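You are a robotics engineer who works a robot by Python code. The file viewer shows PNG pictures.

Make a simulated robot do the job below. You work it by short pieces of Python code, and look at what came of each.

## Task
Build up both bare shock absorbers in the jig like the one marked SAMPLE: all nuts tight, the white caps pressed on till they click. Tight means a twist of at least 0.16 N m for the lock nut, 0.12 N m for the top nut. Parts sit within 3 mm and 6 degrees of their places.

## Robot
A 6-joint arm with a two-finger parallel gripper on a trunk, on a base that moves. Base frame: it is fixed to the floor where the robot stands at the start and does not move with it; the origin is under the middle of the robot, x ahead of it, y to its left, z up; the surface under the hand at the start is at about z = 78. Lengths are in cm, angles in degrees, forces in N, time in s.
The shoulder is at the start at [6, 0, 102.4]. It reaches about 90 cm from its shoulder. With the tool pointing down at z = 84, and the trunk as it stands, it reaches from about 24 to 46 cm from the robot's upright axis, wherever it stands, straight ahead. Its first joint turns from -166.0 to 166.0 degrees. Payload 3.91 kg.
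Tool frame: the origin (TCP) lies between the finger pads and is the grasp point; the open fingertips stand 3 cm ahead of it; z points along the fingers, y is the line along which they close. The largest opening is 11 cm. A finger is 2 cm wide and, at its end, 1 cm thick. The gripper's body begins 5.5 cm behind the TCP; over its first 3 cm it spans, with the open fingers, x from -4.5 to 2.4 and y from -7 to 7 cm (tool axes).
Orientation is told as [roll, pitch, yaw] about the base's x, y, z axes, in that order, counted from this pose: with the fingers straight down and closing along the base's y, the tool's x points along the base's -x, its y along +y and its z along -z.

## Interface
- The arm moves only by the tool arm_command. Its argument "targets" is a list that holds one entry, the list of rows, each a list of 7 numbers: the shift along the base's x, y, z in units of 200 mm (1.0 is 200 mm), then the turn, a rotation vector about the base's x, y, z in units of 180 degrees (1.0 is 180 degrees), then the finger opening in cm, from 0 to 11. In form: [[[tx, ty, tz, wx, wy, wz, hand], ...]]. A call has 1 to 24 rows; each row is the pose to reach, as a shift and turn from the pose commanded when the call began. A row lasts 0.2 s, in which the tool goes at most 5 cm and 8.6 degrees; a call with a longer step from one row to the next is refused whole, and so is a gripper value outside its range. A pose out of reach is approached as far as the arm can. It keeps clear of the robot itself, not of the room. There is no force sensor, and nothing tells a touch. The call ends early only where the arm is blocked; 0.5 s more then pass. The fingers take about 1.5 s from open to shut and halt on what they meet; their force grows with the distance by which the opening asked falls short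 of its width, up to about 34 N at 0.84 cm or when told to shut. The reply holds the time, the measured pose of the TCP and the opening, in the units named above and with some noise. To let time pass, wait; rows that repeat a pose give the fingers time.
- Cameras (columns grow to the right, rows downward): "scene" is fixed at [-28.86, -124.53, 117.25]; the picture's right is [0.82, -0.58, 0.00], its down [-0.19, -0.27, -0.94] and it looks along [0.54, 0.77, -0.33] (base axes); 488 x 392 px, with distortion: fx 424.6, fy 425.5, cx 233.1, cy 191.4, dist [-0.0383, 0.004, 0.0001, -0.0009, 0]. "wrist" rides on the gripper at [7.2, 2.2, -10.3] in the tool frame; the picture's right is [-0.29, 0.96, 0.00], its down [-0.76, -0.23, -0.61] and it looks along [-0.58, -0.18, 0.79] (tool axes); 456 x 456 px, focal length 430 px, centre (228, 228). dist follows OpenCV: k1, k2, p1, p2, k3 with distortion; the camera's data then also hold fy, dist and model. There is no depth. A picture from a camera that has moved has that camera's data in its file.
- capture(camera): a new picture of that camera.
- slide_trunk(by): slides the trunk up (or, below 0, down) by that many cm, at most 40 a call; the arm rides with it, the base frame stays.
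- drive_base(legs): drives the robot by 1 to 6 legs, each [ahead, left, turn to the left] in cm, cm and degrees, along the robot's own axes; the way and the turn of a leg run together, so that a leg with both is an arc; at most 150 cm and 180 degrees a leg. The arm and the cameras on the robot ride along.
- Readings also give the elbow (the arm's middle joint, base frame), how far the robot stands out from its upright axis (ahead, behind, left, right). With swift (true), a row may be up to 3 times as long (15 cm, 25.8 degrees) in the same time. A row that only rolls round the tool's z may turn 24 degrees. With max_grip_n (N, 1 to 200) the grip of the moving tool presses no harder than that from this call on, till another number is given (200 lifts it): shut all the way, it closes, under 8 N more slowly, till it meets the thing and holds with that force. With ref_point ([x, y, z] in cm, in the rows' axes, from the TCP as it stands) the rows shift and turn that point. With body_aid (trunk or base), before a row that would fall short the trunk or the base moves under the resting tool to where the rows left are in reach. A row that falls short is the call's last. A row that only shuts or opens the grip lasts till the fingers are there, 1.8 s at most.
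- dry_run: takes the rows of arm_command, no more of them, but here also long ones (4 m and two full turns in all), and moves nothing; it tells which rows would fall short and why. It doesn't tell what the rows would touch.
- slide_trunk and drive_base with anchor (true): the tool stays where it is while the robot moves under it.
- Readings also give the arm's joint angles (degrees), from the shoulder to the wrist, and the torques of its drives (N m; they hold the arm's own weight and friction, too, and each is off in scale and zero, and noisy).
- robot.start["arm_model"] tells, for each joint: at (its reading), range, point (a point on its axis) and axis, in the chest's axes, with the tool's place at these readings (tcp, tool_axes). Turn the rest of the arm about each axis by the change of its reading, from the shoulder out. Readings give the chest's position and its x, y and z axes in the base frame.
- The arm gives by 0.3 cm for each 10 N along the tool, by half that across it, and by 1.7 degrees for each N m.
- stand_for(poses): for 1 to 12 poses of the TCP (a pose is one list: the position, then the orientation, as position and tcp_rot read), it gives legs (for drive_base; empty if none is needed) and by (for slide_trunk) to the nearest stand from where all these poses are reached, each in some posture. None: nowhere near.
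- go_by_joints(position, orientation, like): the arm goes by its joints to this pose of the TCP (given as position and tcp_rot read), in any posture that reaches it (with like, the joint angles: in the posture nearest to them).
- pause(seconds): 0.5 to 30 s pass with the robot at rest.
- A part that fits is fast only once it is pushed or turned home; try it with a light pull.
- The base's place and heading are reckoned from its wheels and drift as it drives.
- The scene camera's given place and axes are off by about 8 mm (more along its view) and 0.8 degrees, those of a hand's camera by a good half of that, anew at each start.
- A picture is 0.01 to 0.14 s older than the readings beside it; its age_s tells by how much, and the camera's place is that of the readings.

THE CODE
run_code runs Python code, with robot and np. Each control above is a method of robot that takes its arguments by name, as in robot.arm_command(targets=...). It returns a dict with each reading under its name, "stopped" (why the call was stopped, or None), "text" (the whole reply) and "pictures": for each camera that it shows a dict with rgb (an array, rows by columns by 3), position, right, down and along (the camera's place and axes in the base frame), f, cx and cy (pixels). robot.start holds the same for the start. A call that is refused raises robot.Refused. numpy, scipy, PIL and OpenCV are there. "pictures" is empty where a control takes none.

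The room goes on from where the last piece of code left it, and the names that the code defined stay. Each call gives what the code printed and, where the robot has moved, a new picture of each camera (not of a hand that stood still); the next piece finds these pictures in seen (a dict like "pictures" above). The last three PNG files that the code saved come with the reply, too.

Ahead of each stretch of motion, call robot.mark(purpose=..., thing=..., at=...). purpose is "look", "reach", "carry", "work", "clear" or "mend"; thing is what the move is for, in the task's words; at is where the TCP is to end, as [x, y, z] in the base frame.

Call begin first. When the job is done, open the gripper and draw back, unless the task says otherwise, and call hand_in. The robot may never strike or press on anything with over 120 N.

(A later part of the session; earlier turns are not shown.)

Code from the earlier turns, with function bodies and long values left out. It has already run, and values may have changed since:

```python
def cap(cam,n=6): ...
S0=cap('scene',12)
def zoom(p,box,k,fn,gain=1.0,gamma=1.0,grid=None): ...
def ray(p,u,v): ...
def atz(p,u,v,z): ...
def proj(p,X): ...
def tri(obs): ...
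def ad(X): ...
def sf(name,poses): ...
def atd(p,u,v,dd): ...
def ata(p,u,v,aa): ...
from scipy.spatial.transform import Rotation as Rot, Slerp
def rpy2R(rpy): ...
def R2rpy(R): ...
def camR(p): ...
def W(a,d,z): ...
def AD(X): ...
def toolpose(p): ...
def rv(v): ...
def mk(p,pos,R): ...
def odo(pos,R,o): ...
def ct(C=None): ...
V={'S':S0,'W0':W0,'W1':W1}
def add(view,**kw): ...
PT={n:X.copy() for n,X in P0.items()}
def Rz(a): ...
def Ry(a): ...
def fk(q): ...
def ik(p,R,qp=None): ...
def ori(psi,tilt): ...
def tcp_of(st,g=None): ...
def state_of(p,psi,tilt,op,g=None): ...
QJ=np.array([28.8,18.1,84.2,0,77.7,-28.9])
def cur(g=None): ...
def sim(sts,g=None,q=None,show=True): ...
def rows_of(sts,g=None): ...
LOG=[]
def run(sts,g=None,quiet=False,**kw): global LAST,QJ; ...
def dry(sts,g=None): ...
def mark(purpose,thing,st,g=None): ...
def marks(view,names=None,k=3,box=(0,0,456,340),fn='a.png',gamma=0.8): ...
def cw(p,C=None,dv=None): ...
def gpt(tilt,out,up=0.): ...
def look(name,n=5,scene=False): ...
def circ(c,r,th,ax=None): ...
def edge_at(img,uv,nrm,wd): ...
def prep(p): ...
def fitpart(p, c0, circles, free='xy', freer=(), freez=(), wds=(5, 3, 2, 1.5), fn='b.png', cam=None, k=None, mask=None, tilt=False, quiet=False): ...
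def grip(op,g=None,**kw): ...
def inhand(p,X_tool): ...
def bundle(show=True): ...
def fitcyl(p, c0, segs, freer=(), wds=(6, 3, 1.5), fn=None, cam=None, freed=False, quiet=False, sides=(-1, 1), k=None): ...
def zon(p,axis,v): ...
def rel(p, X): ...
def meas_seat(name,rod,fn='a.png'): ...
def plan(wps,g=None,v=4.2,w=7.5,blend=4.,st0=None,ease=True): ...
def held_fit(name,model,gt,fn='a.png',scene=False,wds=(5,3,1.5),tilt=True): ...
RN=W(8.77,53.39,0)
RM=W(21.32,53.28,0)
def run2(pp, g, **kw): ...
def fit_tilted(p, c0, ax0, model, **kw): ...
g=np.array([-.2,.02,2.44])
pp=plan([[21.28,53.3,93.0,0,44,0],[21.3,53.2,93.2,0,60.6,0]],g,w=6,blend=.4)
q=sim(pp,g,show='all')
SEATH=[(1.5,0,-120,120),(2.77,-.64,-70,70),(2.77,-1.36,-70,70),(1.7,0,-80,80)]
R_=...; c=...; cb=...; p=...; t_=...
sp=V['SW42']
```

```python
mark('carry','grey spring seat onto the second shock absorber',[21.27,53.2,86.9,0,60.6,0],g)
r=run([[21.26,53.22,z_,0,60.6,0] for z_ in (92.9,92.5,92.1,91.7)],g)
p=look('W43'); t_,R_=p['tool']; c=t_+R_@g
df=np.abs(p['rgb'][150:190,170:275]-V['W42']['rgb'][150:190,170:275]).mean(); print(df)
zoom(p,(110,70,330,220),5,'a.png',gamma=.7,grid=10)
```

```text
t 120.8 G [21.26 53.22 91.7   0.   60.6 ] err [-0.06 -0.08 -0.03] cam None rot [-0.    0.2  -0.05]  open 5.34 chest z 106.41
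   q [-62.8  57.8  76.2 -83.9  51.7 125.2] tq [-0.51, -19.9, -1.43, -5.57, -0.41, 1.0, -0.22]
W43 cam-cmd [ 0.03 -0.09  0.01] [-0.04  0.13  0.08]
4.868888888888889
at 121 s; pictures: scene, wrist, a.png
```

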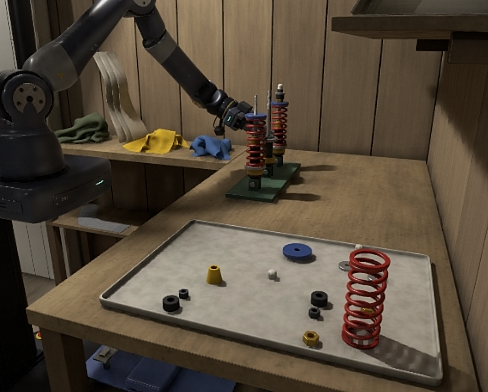

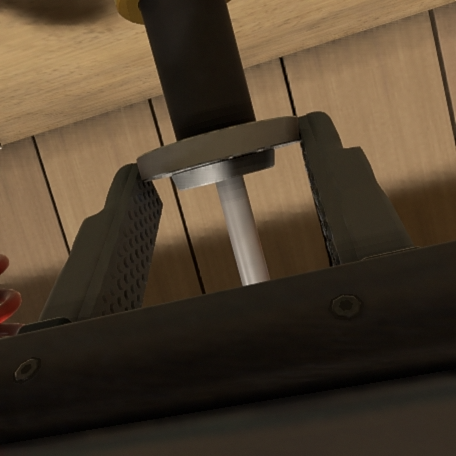

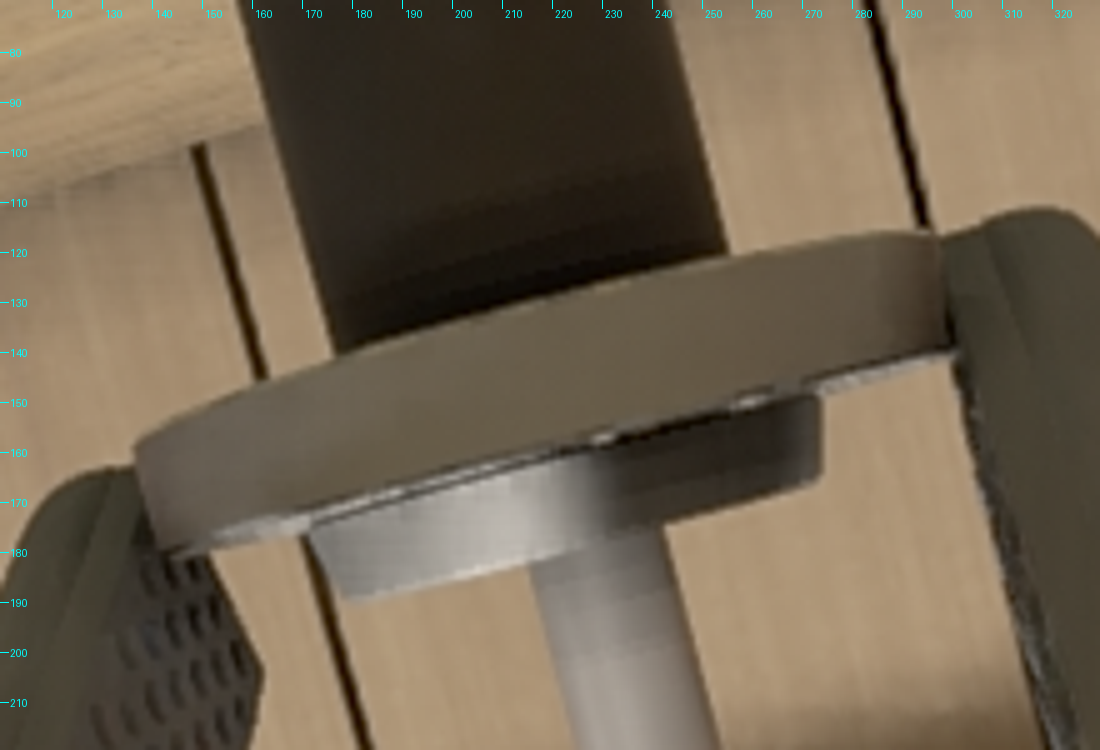

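```python
r=run(plan([[21.28,53.24,87.0,0,60.6,0]],g,v=2.0),g)
p=look('W44'); zoom(p,(110,40,330,220),5,'b.png',gamma=.7,grid=10)
if LOG[-1]['e'][2]<.3:
    mark('clear','grey spring seat',[21.3,45.5,88,0,55,6.8],g)
    r=grip(6.8,g,quiet=True); p=cap('wrist',3); zoom(p,(110,40,330,220),5,'c.png',gamma=.7,grid=10)
g=gpt(42,0.2); a,d,z=AD(PT['cone1'])
pp=plan([[21.3,45.3,87.5,0,57,6.8],[-2,45.3,90,-8,44,5.5],[a+3,d-3,88.5,-45,42,4],[a,d,82.8,-45,42,4]],g,blend=[2.5,5,3]); q=sim(pp,g); print(pp[:10,:5])
sim(plan([[a,d,79,-45,42,6.6]],g,st0=pp[-1]),g,q)
```

```text
t 122.1 G [21.28 53.24 87.    0.   60.6 ] err [-0.04 -0.05  0.02] cam None rot [-0.    0.2  -0.05]  open 5.34 chest z 106.41
   q [-62.8  63.5  74.7 -87.3  51.3 130.6] tq [0.58, -20.4, -1.53, -5.56, -0.32, 1.26, -0.2]
W44 cam-cmd [ 0.02 -0.08 -0.06] [-0.03  0.13 -0.02]
20 rows; q end [  3.  51. 100. -98.  28. 134.] min [-69.  33.  76. -98.  28. 127.] max [  3.  62. 119. -80.  53. 138.] min|J6| 28.0 reach 51.4 step 7.0
[[ 21.27  51.68  86.1    0.    59.86]
 [ 21.28  48.38  86.83   0.    58.38]
 [ 19.29  45.33  87.71  -0.69  55.89]
 [ 15.11  45.3   88.16  -2.12  53.55]
 [ 10.94  45.3   88.61  -3.56  51.22]
 [  6.76  45.3   89.06  -4.99  48.89]
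 [  2.6   45.31  89.5   -6.43  46.57]
 [ -1.57  45.7   89.8   -8.68  44.73]
 [ -5.66  46.79  89.82 -12.32  43.8 ]
 [ -9.62  48.35  89.64 -16.89  43.52]]
1 rows; q end [   3.   57.   99. -106.   29.  143.] min [   3.   57.   99. -106.   29.  143.] max [   3.   57.   99. -106.   29.  143.] min|J6| 29.0 reach 41.1 step 9.0
at 123 s; pictures: scene, wrist, b.png, c.png
```

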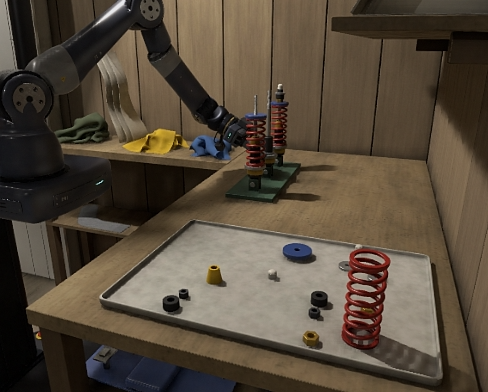

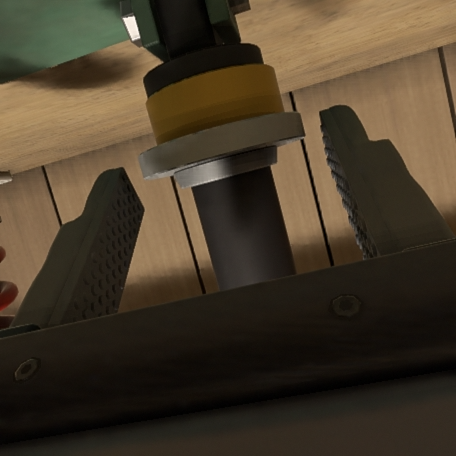

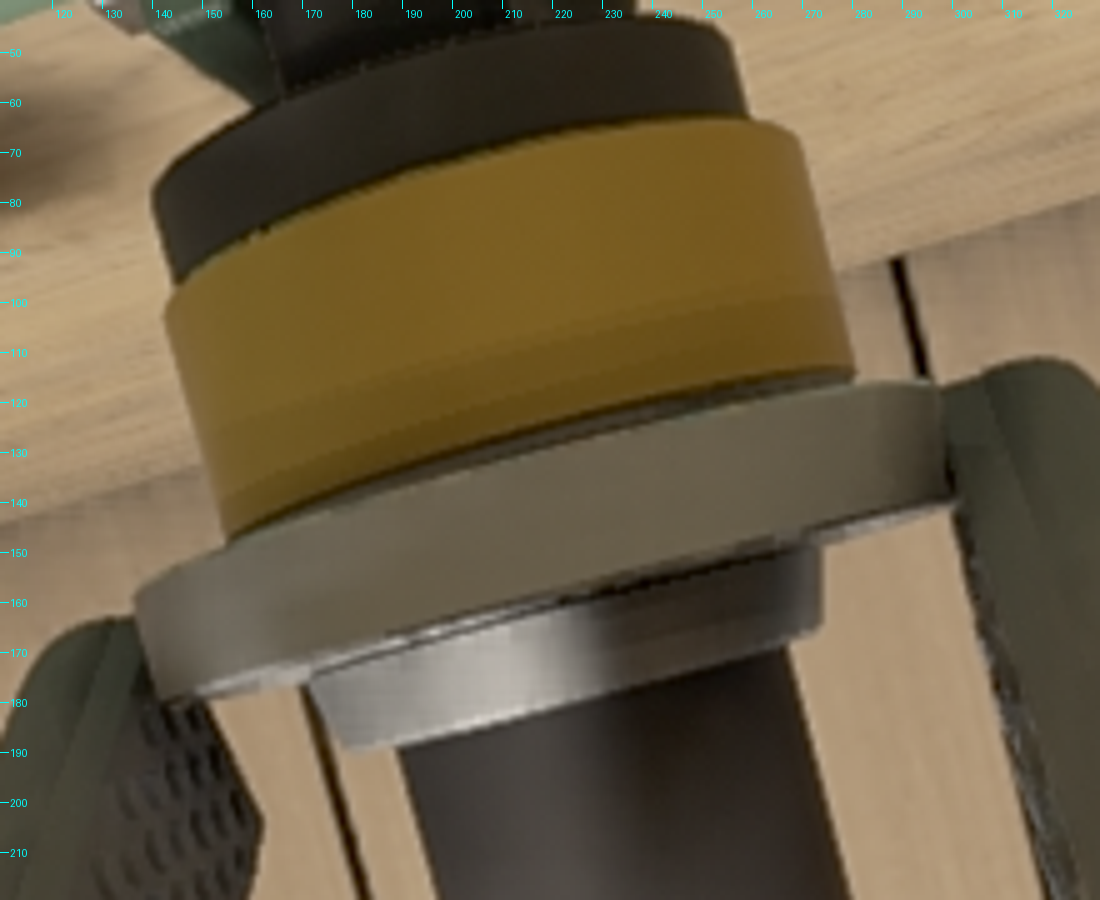

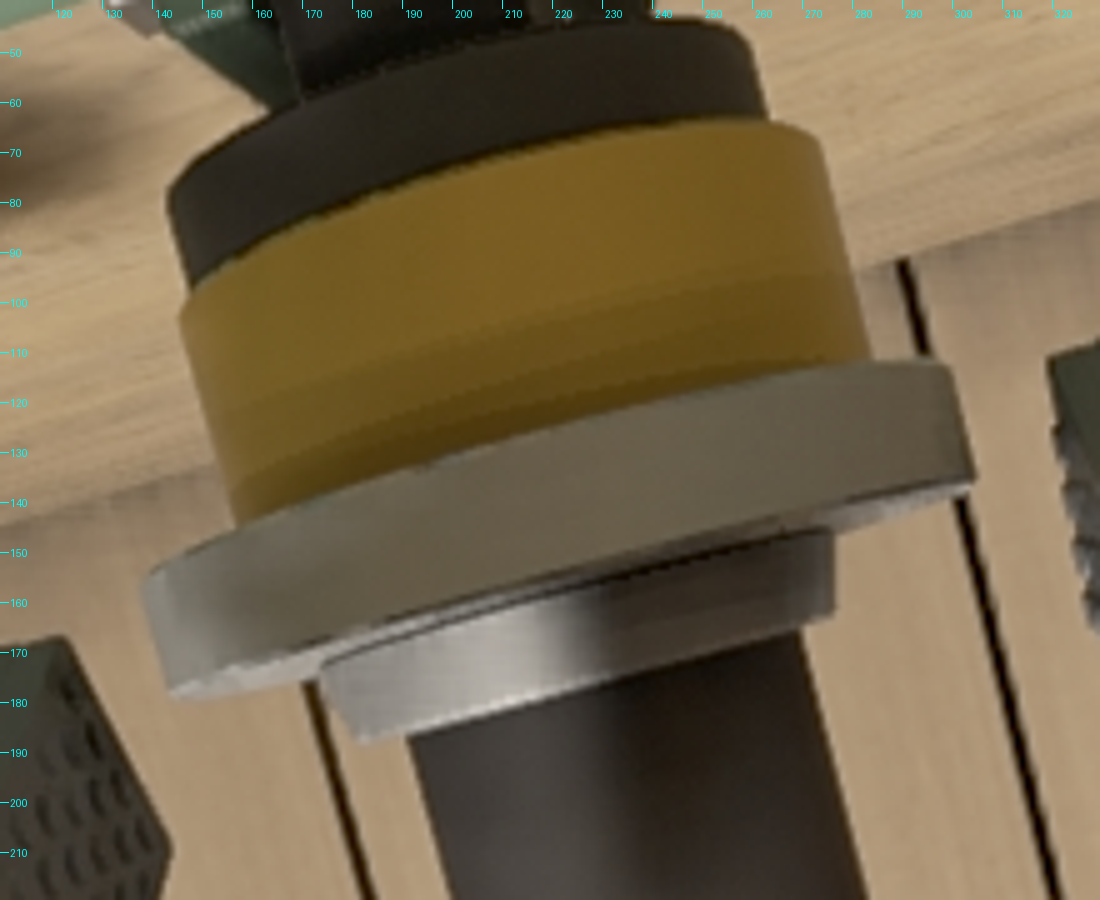

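```python
mark('reach','yellow bump stop for the second shock absorber',[a,d,79.1,-45,42,4],g)
r=run(pp,g)
p=look('W45')
CONE=[(.6,0,0,360),(.86,0,0,360),(1.365,-2.58,-70,70)]
c,rs,zs,px=fitpart(p,PT['cone1'],CONE,free='xyz',fn='a.png',wds=(8,4,1.5)); print(rel(p,c))
c2,rs,zs,px=fitpart(p,PT['cone1'],CONE,free='xy',fn=None,wds=(8,4,1.5)); print(rel(p,c2))
```

```text
t 127.7 G [-36.74  61.01  82.8  -45.    42.  ] err [ 0.11  0.05 -0.19] cam None rot [0.25 0.04 0.27]  open 4.07 chest z 106.39
   q [  2.3  50.8 100.3 -97.8  27.7 133.9] tq [-0.95, -16.17, -0.99, -4.38, -0.07, 0.8, -0.13]
W45 cam-cmd [ 0.19 -0.06 -0.28] [ 0.25 -0.11  0.2 ]
fit [-36.85  61.19  80.71] r [0.6  0.86 1.36] dz [ 0.    0.   -2.58] tilt(a,d)  med res 0.35 n 143 px [208.08  97.69]
[-37.    61.21  80.95]
fit [-36.64  61.05  80.87] r [0.6  0.86 1.36] dz [ 0.    0.   -2.58] tilt(a,d)  med res 0.47 n 143 px [208.31  98.11]
[-36.79  61.07  81.1 ]
at 128 s; pictures: scene, wrist, a.png
```

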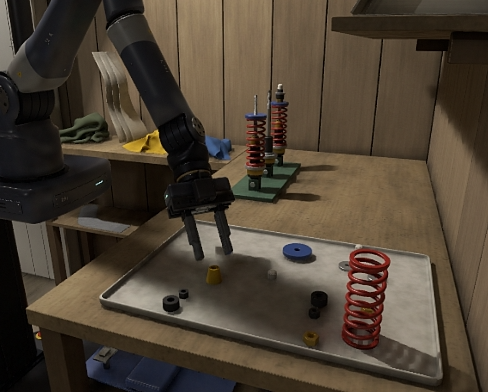

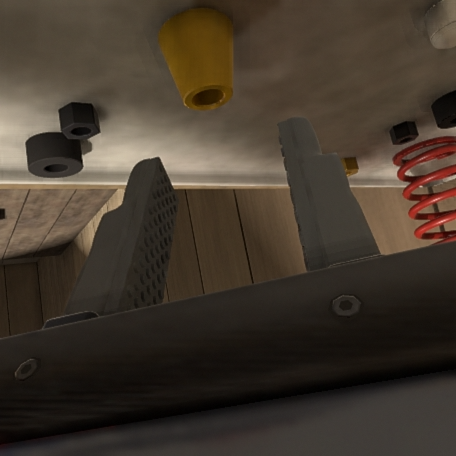

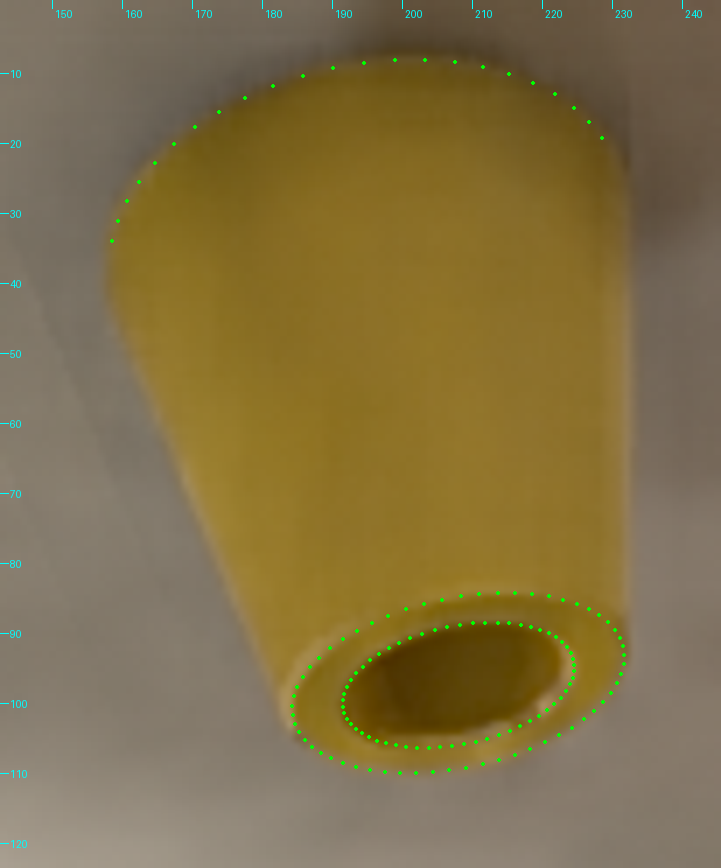

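```python
r=run(plan([[-36.9,61.14,79.2,-45,42,4]],g,v=2),g)
r=grip(0,g,max_grip_n=14)
p,c,x=held_fit('W46',CONE,gpt(42,.2,1.85),tilt=False,wds=(8,4,1.5))
if abs(r['opening']-2.4)<.25:
    gt=x.copy(); g=gt+2.58*np.array([np.sin(np.radians(42)),0,np.cos(np.radians(42))]); s0=cur(g); RM=W(21.32,53.23,0)
    mark('carry','yellow bump stop onto the second shock absorber',[21.32,53.23,91.3,0,42,0],g)
    pp=plan([[s0[0],s0[1],87,-45,42,0],[-6,56,108,-15,42,0],[21.32,53.23,108,0,42,0],[21.32,53.23,105.2,0,42,0]],g,blend=[4,5,1.3]); sim(pp,g)
    r=run(pp,g)
    p,c,x=held_fit('W47',CONE,gt,scene=True); t_,R_=p['tool']
    cb,nb=fitcyl(p,RM,[(.39,101.5,103.8)],wds=(10,4,1.5)); print((cb-t_-R_@g)@nb, AD(t_+R_@g))
    zoom(p,(150,20,290,210),6,'b.png',gamma=.7,grid=10); zoom(V['SW47'],(245,65,290,110),20,'c.png',gamma=.7,grid=5)
```

```text
t 129.0 G [-36.9   61.14  79.2  -45.    42.  ] err [ 0.11  0.07 -0.1 ] cam None rot [0.25 0.04 0.17]  open 4.07 chest z 106.4
   q [   2.5   56.3   98.7 -105.3   28.4  142.2] tq [-0.56, -16.75, -1.49, -3.94, -0.17, 0.66, -0.15]
t 130.4 G [-36.9   61.14  79.2  -45.    42.  ] err [ 0.1   0.05 -0.07] cam None rot [0.07 0.07 0.1 ]  open 2.38 chest z 106.4
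   q [   2.5   56.3   98.8 -105.6   28.4  142.6] tq [-0.99, -16.41, -1.56, -3.54, -0.14, 0.76, -0.08]
W46 cam-cmd [ 0.09 -0.05  0.02] [ 0.19 -0.1   0.22]
fit [-36.84  61.15  80.84] r [0.6  0.86 1.36] dz [ 0.    0.   -2.58] tilt(a,d)  med res 0.31 n 143 px [226.41 188.2 ]
in tool [-0.29 -0.02  1.92]
21 rows; q end [-58.  42.  63. -42.  59.  76.] min [ -58.   18.   61. -102.   27.   74.] max [  3.  54. 105. -41.  61. 139.] min|J6| 27.0 reach 57.3 step 11.0
t 135.4 G [ 21.32  53.23 105.2    0.    42.  ] err [ 0.11 -0.06 -0.  ] cam None rot [-0.   -0.3   0.03]  open 2.38 chest z 106.31
   q [-58.3  42.   62.2 -42.   59.1  75.9] tq [-0.47, -18.61, -1.54, -8.24, -0.48, -0.12, -0.15]
W47 cam-cmd [ 0.1  -0.09 -0.08] [ 0.11 -0.4   0.09]
fit [ 21.42  53.16 107.75] r [0.6  0.86 1.36] dz [ 0.    0.   -2.58] tilt(a,d) [-0.07  0.88] med res 0.21 n 143 px [226.37 188.52]
in tool [-0.3  -0.02  1.92]
cyl [21.29 53.22] normal [0.99 0.17] shift [-0.04  0.  ] r [] res 0.09
-0.10593011164982978 [ 21.41  53.15 105.16]
at 135 s; pictures: scene, wrist, a.png, b.png, c.png
```

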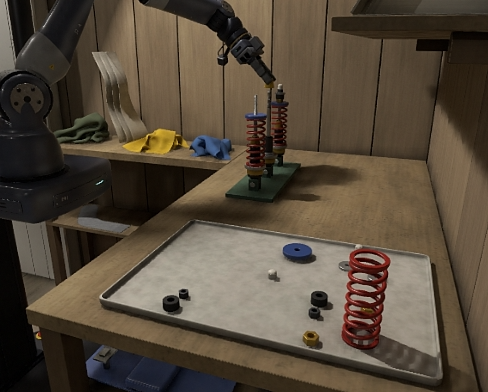

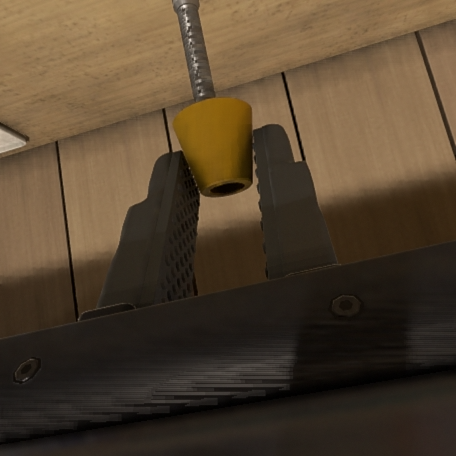

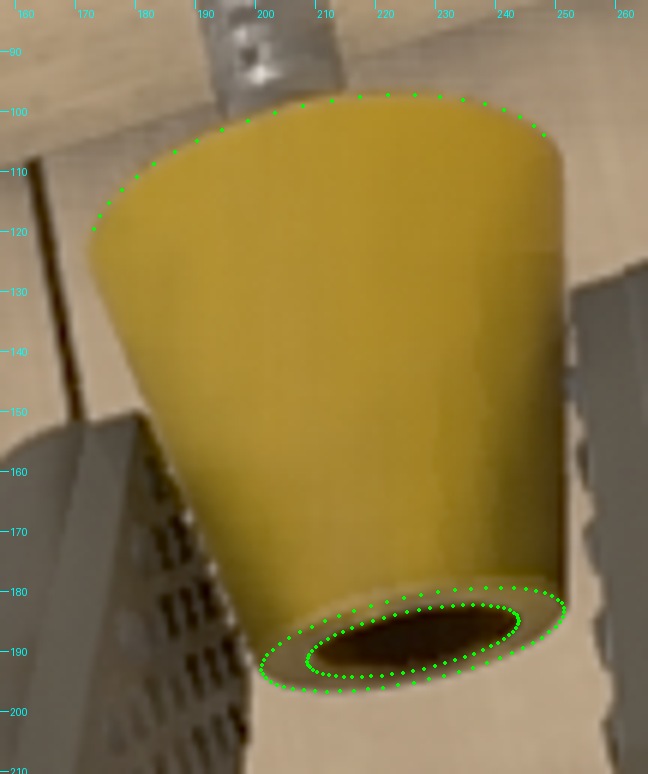

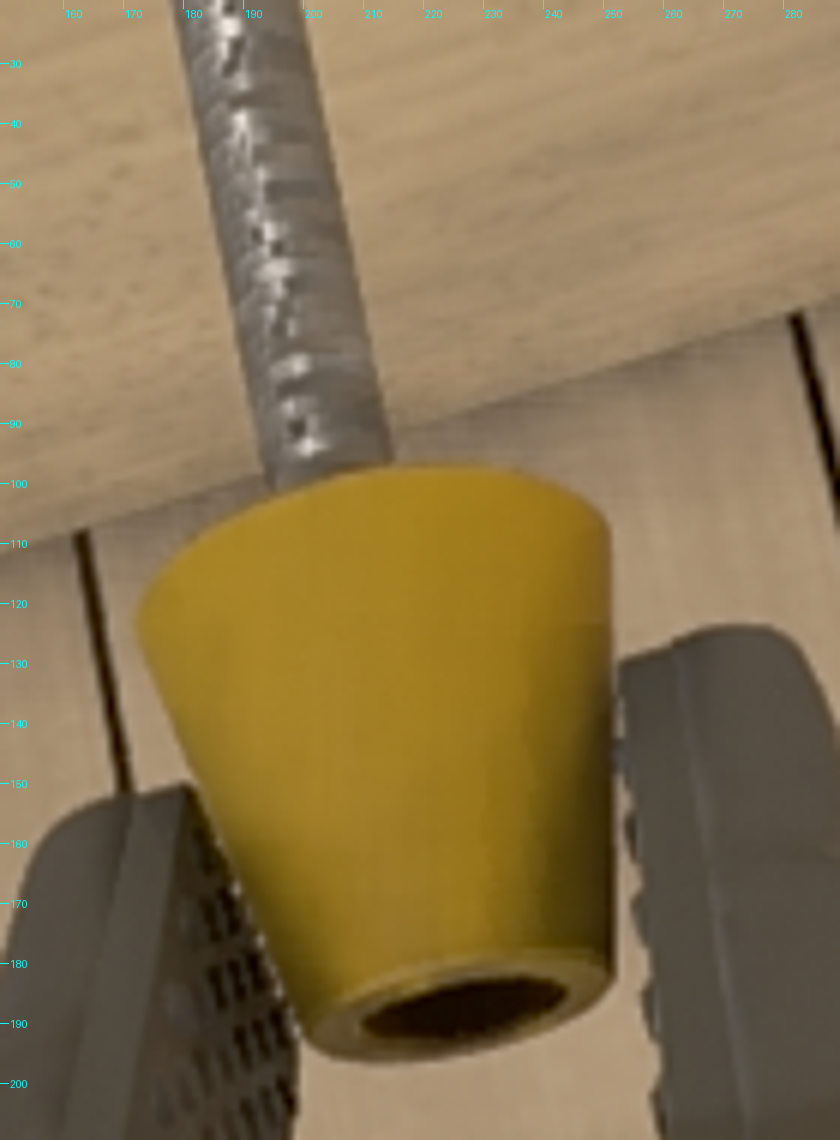

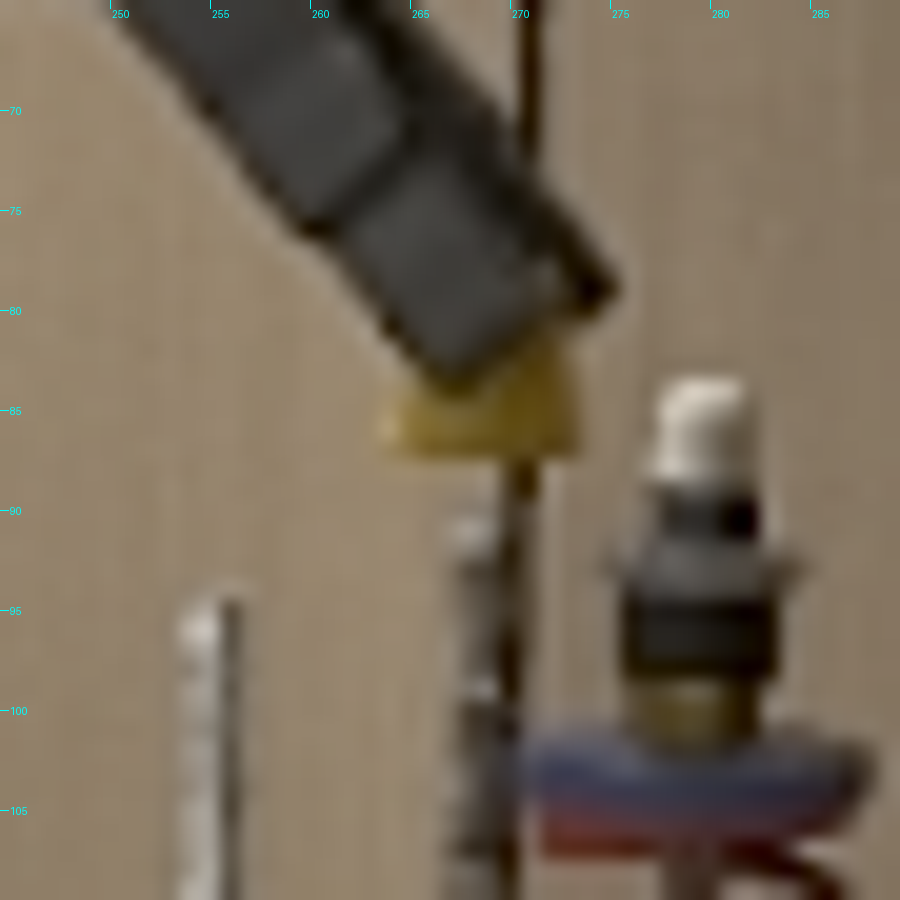

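```python
r=run([[21.23,53.24,z_,0,42,0] for z_ in (104.85,104.35,103.7,103.1)],g)
p,c,x=held_fit('W48',CONE,gt)
if np.linalg.norm(x-gt)<.2 and LOG[-1]['e'][2]<.25:
    r=run(plan([[21.25,53.26,98.3,0,42,0]],g,v=1.6),g)
    p,c,x=held_fit('W49',CONE,gt)
    if np.linalg.norm(x-gt)<.25 and LOG[-1]['e'][2]<.25:
        r=run(plan([[21.25,53.28,91.45,0,42,0]],g,v=2.2),g); p,c,x=held_fit('W50',CONE,gt)
```

```text
t 136.6 G [ 21.23  53.24 103.1    0.    42.  ] err [ 0.05 -0.17 -0.2 ] cam None rot [ 0.1  -0.37  0.07]  open 2.38 chest z 106.31
   q [-58.3  43.1  64.3 -43.4  56.8  78.4] tq [-0.71, -18.44, -1.18, -8.33, -0.52, 0.03, -0.11]
W48 cam-cmd [ 0.17 -0.16 -0.12] [ 0.08 -0.43  0.18]
fit [ 21.33  53.07 105.53] r [0.6  0.86 1.36] dz [ 0.    0.   -2.58] tilt(a,d) [0.03 0.94] med res 0.26 n 143 px [226.4 188.5]
in tool [-0.29 -0.02  1.9 ]
t 138.1 G [21.25 53.26 98.3   0.   42.  ] err [0.02 0.1  0.07] cam None rot [ 0.2  -0.37 -0.03]  open 2.35 chest z 106.3
   q [-58.2  46.5  67.1 -46.5  52.3  83.7] tq [-0.46, -19.56, -1.38, -7.31, -0.56, -0.09, -0.13]
W49 cam-cmd [0.14 0.06 0.03] [ 0.12 -0.36  0.19]
fit [ 21.32  53.32 100.92] r [0.6  0.86 1.36] dz [ 0.    0.   -2.58] tilt(a,d) [-0.03 -0.11] med res 0.28 n 143 px [226.23 187.9 ]
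in tool [-0.27 -0.02  1.92]
t 139.5 G [21.25 53.28 91.45  0.   42.  ] err [ 0.07 -0.21  0.09] cam None rot [ 0.2  -0.37 -0.03]  open 2.35 chest z 106.3
   q [-58.2  52.3  69.8 -52.   46.8  92.3] tq [-1.17, -19.72, -1.27, -7.45, -0.35, 0.23, -0.19]
W50 cam-cmd [ 0.17 -0.06 -0.05] [ 0.04 -0.4   0.14]
fit [21.36 53.11 94.05] r [0.6  0.86 1.36] dz [ 0.    0.   -2.58] tilt(a,d) [-0.02  0.87] med res 0.36 n 143 px [226.28 188.12]
in tool [-0.26 -0.02  1.89]
at 140 s; pictures: scene, wrist, a.png
```

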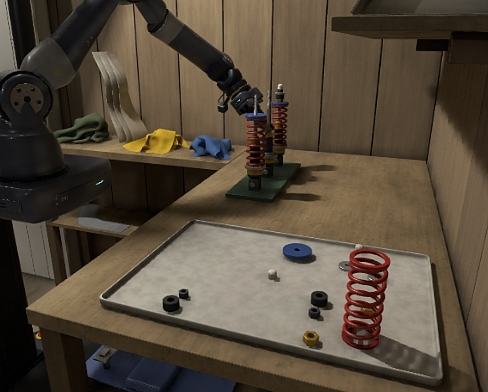

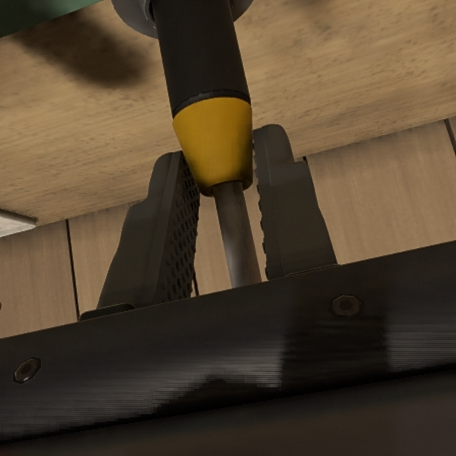

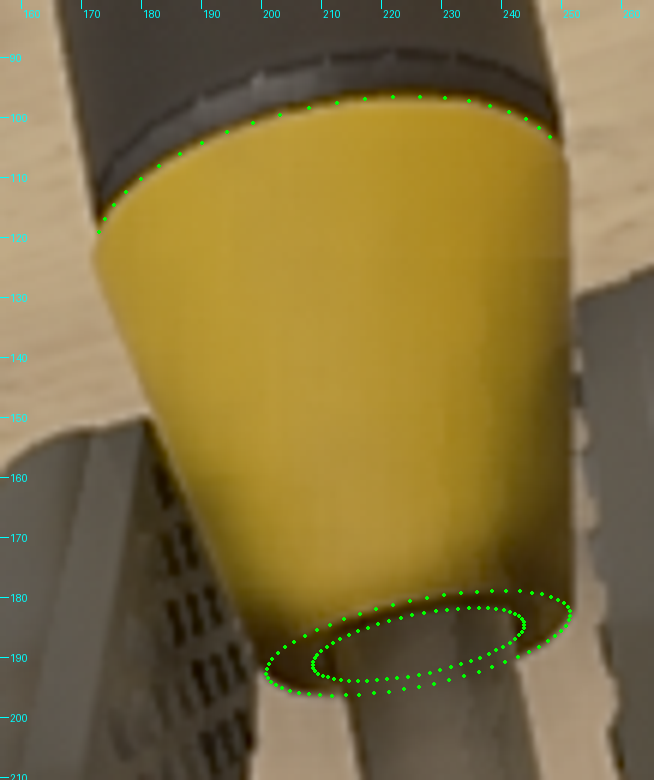

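```python
cs=cw(S0)
for dd in (77,78,79): print(dd,atd(cs,331.5,31,dd),atd(cs,372,38,dd),atd(cs,331.5,17,dd))
mark('clear','yellow bump stop',[21.3,46,93,0,42,4],g)
r=grip(4,g,quiet=True)
g=gpt(35,0); a,d,z=AD(PT['springB']); print(a,d,z)
mark('reach','spring for the second shock absorber',[a,d,87.75,-16,35,7],g)
pp=plan([[21.3,46,93.5,0,42,4],[-2,46,93,-6,40,6],[-36,70,90.5,-20,35,7],[a+.8,d-2.9,89.6,-16,35,7]],g,blend=[2.5,5,5]); q=sim(pp,g); print(pp[:10,:5])
q2=sim(plan([[a,d,87.75,-16,35,7]],g,st0=pp[-1]),g,q); print('wrist',AD(fk(q)[3]),AD(fk(q2)[3]),'elbow',AD(fk(q2)[2]))
r=run(pp,g)
p=look('W51')
SPR=[(2.55,0,0,360),(1.94,0,0,360)]
c,rs,zs,px=fitpart(p,PT['springB'],SPR,free='xyz',fn='a.png',wds=(10,5,2,1.5)); print(rel(p,c))
```

```text
77 [-28.76  77.   118.65] [ 65.05  77.   118.49] [-29.63  77.   120.52]
78 [-35.49  78.   118.5 ] [ 48.85  78.   118.36] [-36.27  78.   120.18]
79 [-42.21  79.   118.35] [ 32.65  79.   118.22] [-42.9   79.   119.84]
-43.03756369036208 86.08693379991585 90.60444316497947
24 rows; q end [14. 66. 45. -3. 34.  5.] min [-64.  27.  45. -77.  14.   5.] max [ 14.  66. 115.  -3.  48. 114.] min|J6| 14.0 reach 62.4 step 14.0
[[21.28 51.44 92.62  0.   42.  ]
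 [21.28 48.23 93.14 -0.   42.  ]
 [18.52 46.   93.44 -0.72 41.76]
 [14.44 46.   93.35 -1.77 41.41]
 [10.35 46.   93.27 -2.82 41.06]
 [ 6.26 46.   93.18 -3.87 40.71]
 [ 2.18 46.02 93.09 -4.93 40.36]
 [-1.83 46.74 92.95 -6.12 39.95]
 [-5.49 48.49 92.74 -7.44 39.48]
 [-8.82 50.81 92.5  -8.81 39.  ]]
1 rows; q end [14. 73. 34. -3. 39.  5.] min [14. 73. 34. -3. 39.  5.] max [14. 73. 34. -3. 39.  5.] min|J6| 39.0 reach 65.3 step 12.0
wrist [-38.75  71.02 109.42] [-39.55  73.92 107.57] elbow [-32.49  43.34 119.99]
t 145.8 G [-42.24  83.19  89.6  -16.    35.  ] err [ 0.08 -0.08 -0.11] cam None rot [ 0.21 -0.02 -0.26]  open 6.98 chest z 106.27
   q [13.6 65.4 45.5 -3.7 34.4  5.9] tq [-0.81, -23.59, -1.22, -7.9, -0.02, -0.53, -0.12]
W51 cam-cmd [ 0.03 -0.12 -0.12] [ 0.26 -0.17 -0.25]
fit [-43.35  86.01  90.71] r [2.55 1.94] dz [0 0] tilt(a,d)  med res 0.42 n 120 px [234.68 205.47]
[-43.38  86.12  90.84]
at 146 s; pictures: scene, wrist, a.png
```

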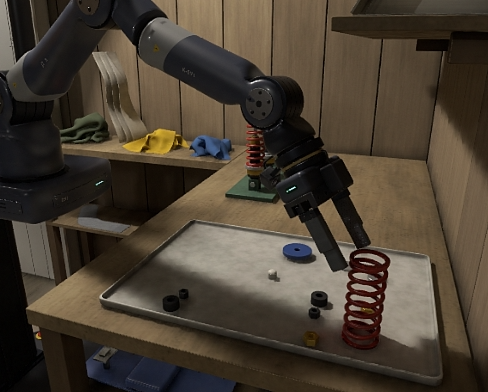

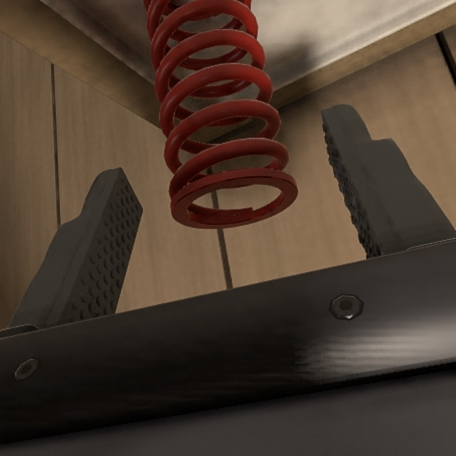

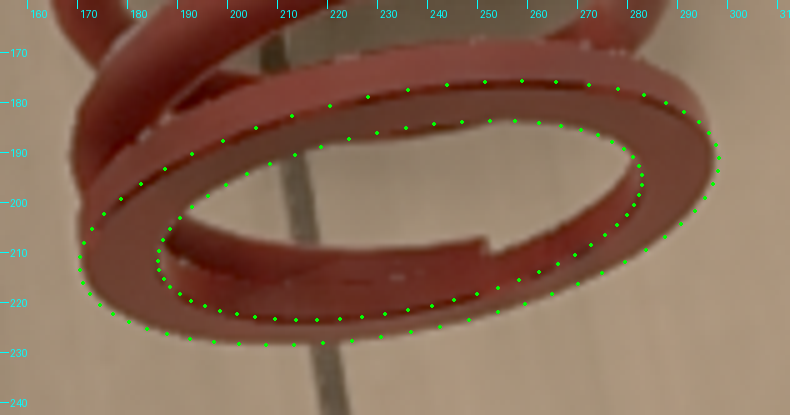

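```python
r=run(plan([[-43.37,86.1,87.95,-16,35,7]],g,v=2),g)
r=grip(0,g,max_grip_n=24)
p,c,x=held_fit('W52',SPR,gpt(35,0.05,2.8),wds=(6,3,1.5),scene=True)
```

```text
t 146.9 G [-43.37  86.1   87.95 -16.    35.  ] err [ 0.   -0.06 -0.06] cam None rot [ 0.31  0.   -0.36]  open 6.98 chest z 106.26
   q [14.  72.6 33.8 -2.9 38.9  4.8] tq [-1.04, -25.37, -1.29, -7.91, 0.0, -0.57, -0.09]
t 148.4 G [-43.37  86.1   87.95 -16.    35.  ] err [-0.01 -0.07 -0.03] cam None rot [-0.02  0.08  0.06]  open 5.03 chest z 106.26
   q [14.1 72.4 34.2 -2.4 38.4  4.2] tq [-1.66, -24.79, -1.3, -7.98, 0.14, -0.3, -0.12]
W52 cam-cmd [-0.01 -0.15 -0.14] [0.01 0.01 0.11]
fit [-43.39  86.09  90.77] r [2.55 1.94] dz [0 0] tilt(a,d) [ 0.04 -0.38] med res 0.39 n 120 px [231.79 220.7 ]
in tool [-0.75  0.02  0.68]
at 148 s; pictures: scene, wrist, a.png
```

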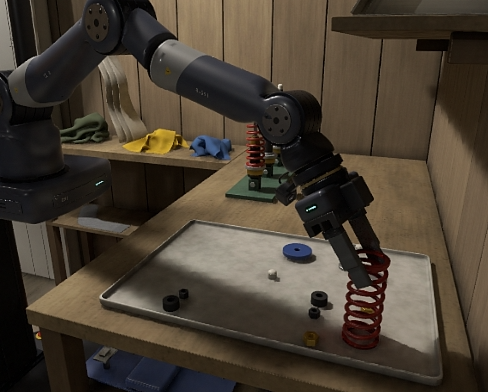

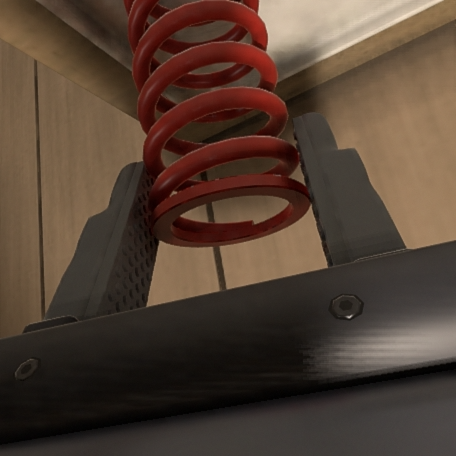

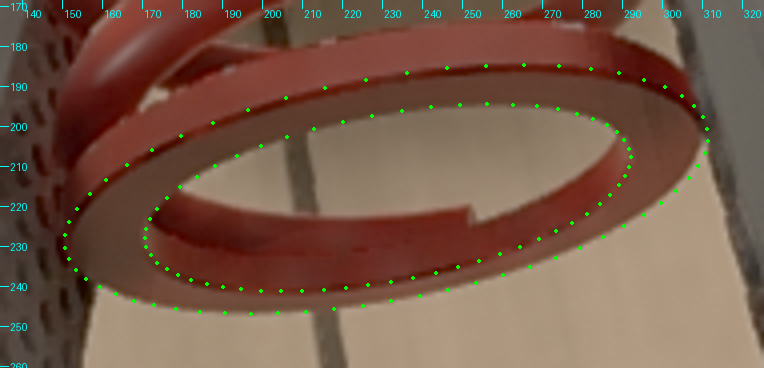

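```python
gt=x.copy(); g=gt+12.3*np.array([np.sin(np.radians(35)),0,np.cos(np.radians(35))]); s0=cur(g); print(s0)
mark('carry','spring onto the second shock absorber',[21.32,53.23,86.3,0,35,0],g)
pp=plan([[s0[0]+.2,s0[1]-.6,82.3,-16,35,0],[-33,68,87,-16,35,0],[-5,56,108,-8,35,0],[21.32,53.23,108,0,35,0],[21.32,53.23,105.5,0,35,0]],g,blend=[1.8,6,5,1.2],v=4.6); q=sim(pp,g)
qq=QJ.copy()
for st in pp[:8]:
    qq,_=ik(*tcp_of(st,g),qq); print(st[:3],'wrist',AD(fk(qq)[3]))
print(len(pp))
```

```text
[-43.38  86.2   78.56 -16.    35.     0.  ]
23 rows; q end [-56.  41.  46. -30.  74.  60.] min [-56.  15.  34. -30.  24.   4.] max [14. 71. 91. -2. 77. 60.] min|J6| 24.0 reach 65.2 step 13.0
[-43.29  85.92  80.31] wrist [-39.79  73.65 109.53]
[-42.24  83.96  82.74] wrist [-38.73  71.69 111.95]
[-40.07  80.21  83.74] wrist [-36.56  67.94 112.95]
[-37.9   76.46  84.74] wrist [-34.39  64.19 113.96]
[-35.72  72.72  85.75] wrist [-32.22  60.45 114.96]
[-33.18  69.37  87.15] wrist [-29.73  57.08 116.37]
[-30.11  66.9   89.2 ] wrist [-26.79  54.58 118.41]
[-26.76  65.33  91.68] wrist [-23.65  52.96 120.89]
23
at 148 s; pictures: none, as the robot has not moved
```

```python
r=run(pp,g)
p,c,x=held_fit('W53',SPR,gt,scene=True)
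zoom(V['SW53'],(240,30,300,110),12,'c.png',gamma=.7,grid=5)
print('pred',proj(cw(S0),[W(21.32,53.23,105.5),W(21.32,53.23,117.8)]))
```

```text
t 153.9 G [ 21.32  53.23 105.5    0.    35.  ] err [ 0.16  0.12 -0.01] cam None rot [ 0.1   0.25 -0.03]  open 5.03 chest z 106.45
   q [-56.   40.7  46.1 -29.8  74.3  60.4] tq [-0.54, -20.36, -1.34, -9.65, -0.65, -0.43, -0.2]
W53 cam-cmd [ 0.17  0.01 -0.01] [ 0.01  0.14 -0.02]
fit [ 21.46  53.48 117.75] r [2.55 1.94] dz [0 0] tilt(a,d) [-0.12 -0.1 ] med res 0.29 n 120 px [232.04 221.31]
in tool [-0.87 -0.01  0.81]
pred [[268.73  85.62]
 [269.87  39.  ]]
at 154 s; pictures: scene, wrist, a.png, c.png
```

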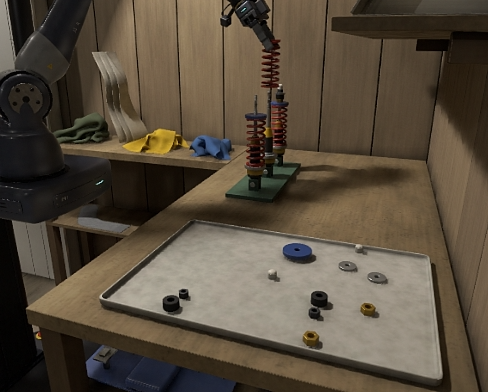

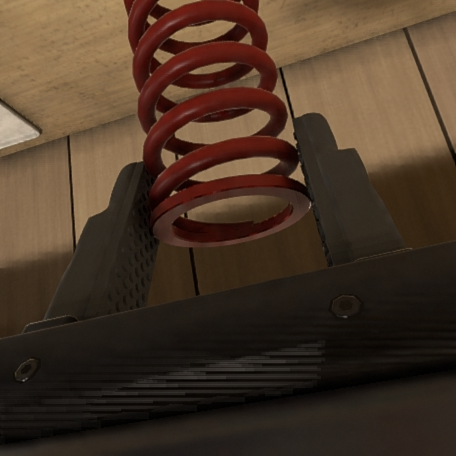

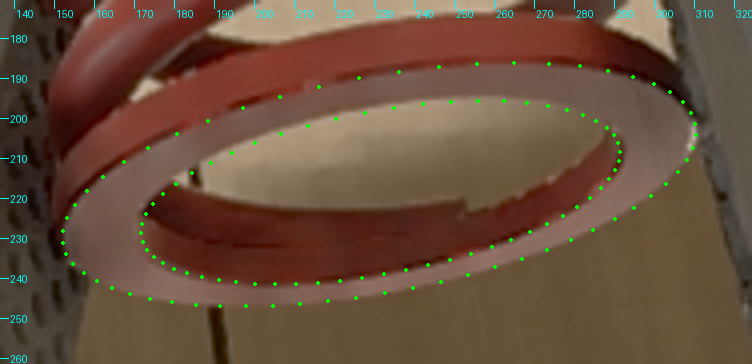

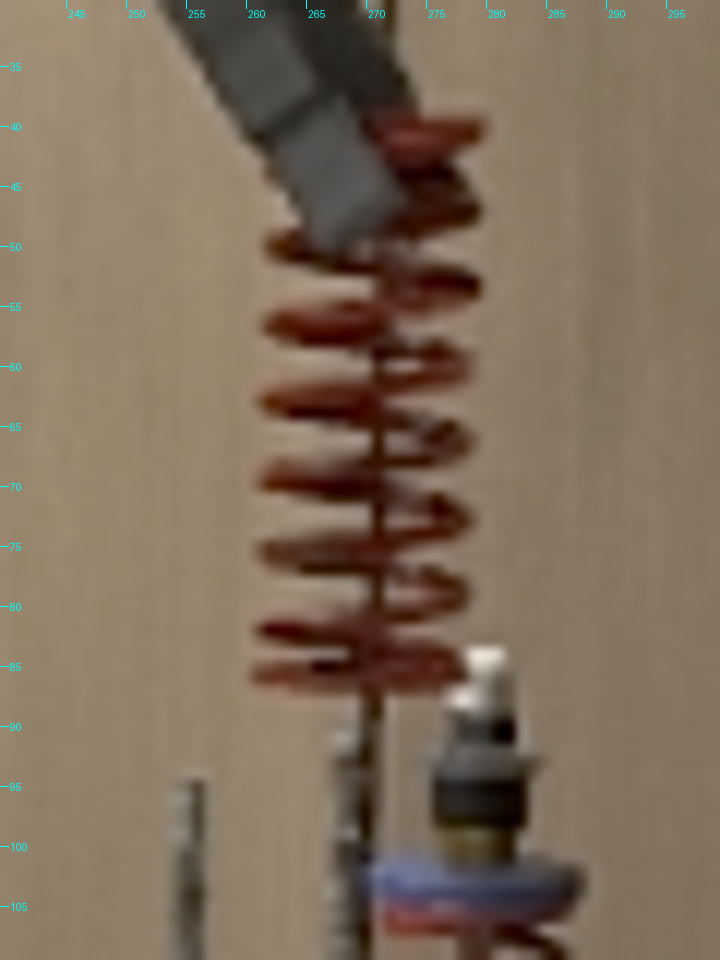

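```python
gt=np.array([-.87,-.01,.81]); g=gt+12.3*np.array([np.sin(np.radians(35)),0,np.cos(np.radians(35))]); print(cur(g))
r=run(plan([[21.27,53.2,104,0,35,0],[21.27,53.22,87.5,0,35,0]],g,v=3,blend=.6),g)
p,c,x=held_fit('W54',SPR,gt,scene=True)
cb,nb=fitcyl(p,RM,[(.39,101,102.5)],wds=(10,4,1.5),fn='b.png'); print('rod-top across',(cb-c)@nb)
zoom(V['SW54'],(250,105,295,175),14,'c.png',gamma=.6,grid=5)
```

```text
[ 21.29  53.41 105.46   0.    35.     0.  ]
t 156.2 G [21.27 53.22 87.5   0.   35.  ] err [-0.02  0.04 -0.03] cam None rot [-0.    0.16 -0.19]  open 5.03 chest z 106.45
   q [-56.1  48.4  64.8 -37.3  52.2  76.8] tq [-1.08, -20.92, -1.52, -9.3, -0.62, -0.09, -0.1]
W54 cam-cmd [-0.04 -0.02 -0.1 ] [ 0.03  0.04 -0.11]
fit [21.25 53.15 99.73] r [2.55 1.94] dz [0 0] tilt(a,d) [ 0.12 -0.19] med res 0.62 n 120 px [231.7  220.48]
in tool [-0.8  -0.    0.76]
cyl [21.24 53.22] normal [0.99 0.17] shift [-0.08  0.  ] r [] res 0.43
rod-top across 0.005886940511766984
at 156 s; pictures: scene, wrist, a.png, b.png, c.png
```

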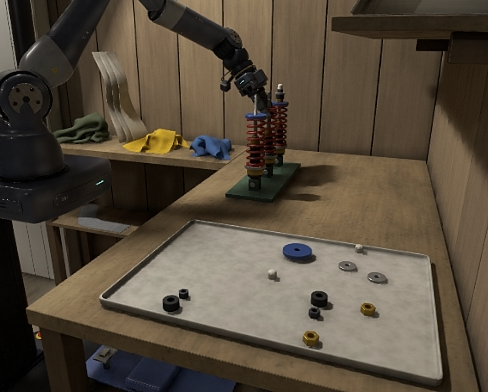

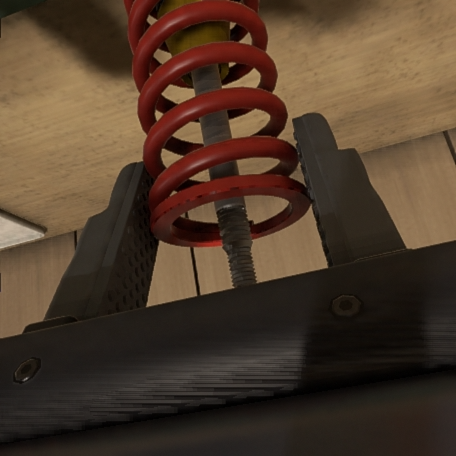

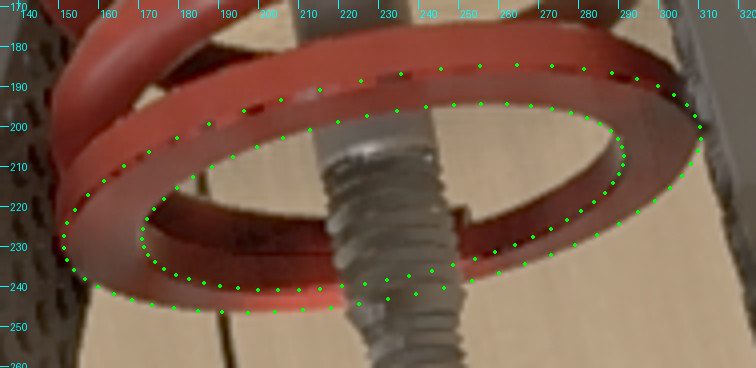

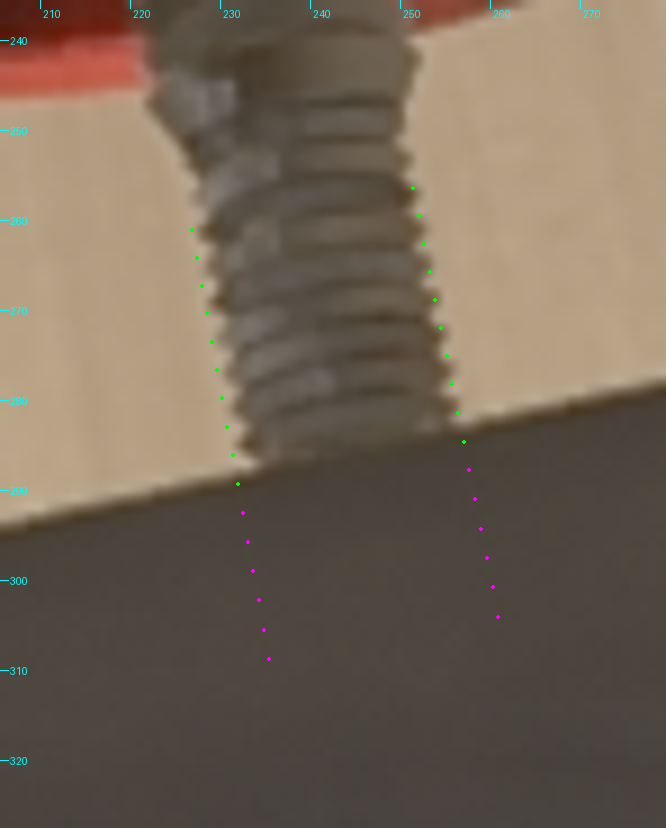

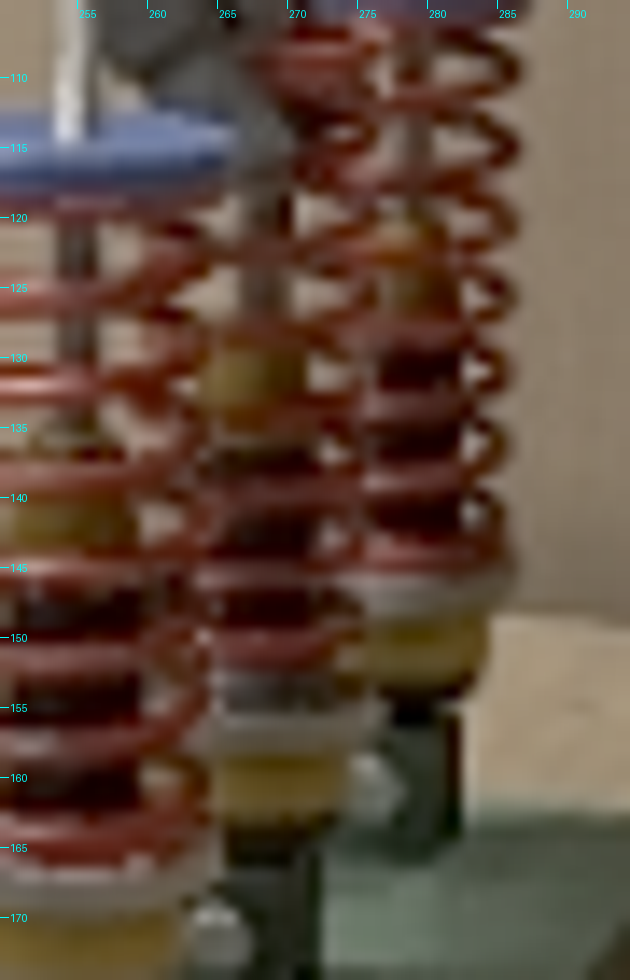

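```python
r=run([[21.27,53.23,z_,0,35,0] for z_ in (87.25,86.9,86.6,86.35)],g)
p,c,x=held_fit('W55',SPR,gt,scene=True)
zoom(V['SW55'],(250,105,295,175),14,'c.png',gamma=.6,grid=5)
```

```text
t 157.2 G [21.27 53.23 86.35  0.   35.  ] err [ 0.03 -0.02  0.04] cam None rot [ 0.1   0.33 -0.07]  open 5.03 chest z 106.46
   q [-56.1  49.3  65.1 -37.9  51.3  77.8] tq [-0.97, -20.27, -1.34, -7.8, -0.67, -0.08, -0.09]
W55 cam-cmd [0.09 0.06 0.06] [-0.    0.11 -0.02]
fit [21.33 53.16 98.7 ] r [2.55 1.94] dz [0 0] tilt(a,d) [ 0.14 -0.13] med res 0.53 n 120 px [231.61 220.54]
in tool [-0.8  -0.01  0.76]
at 157 s; pictures: scene, wrist, a.png, c.png
```

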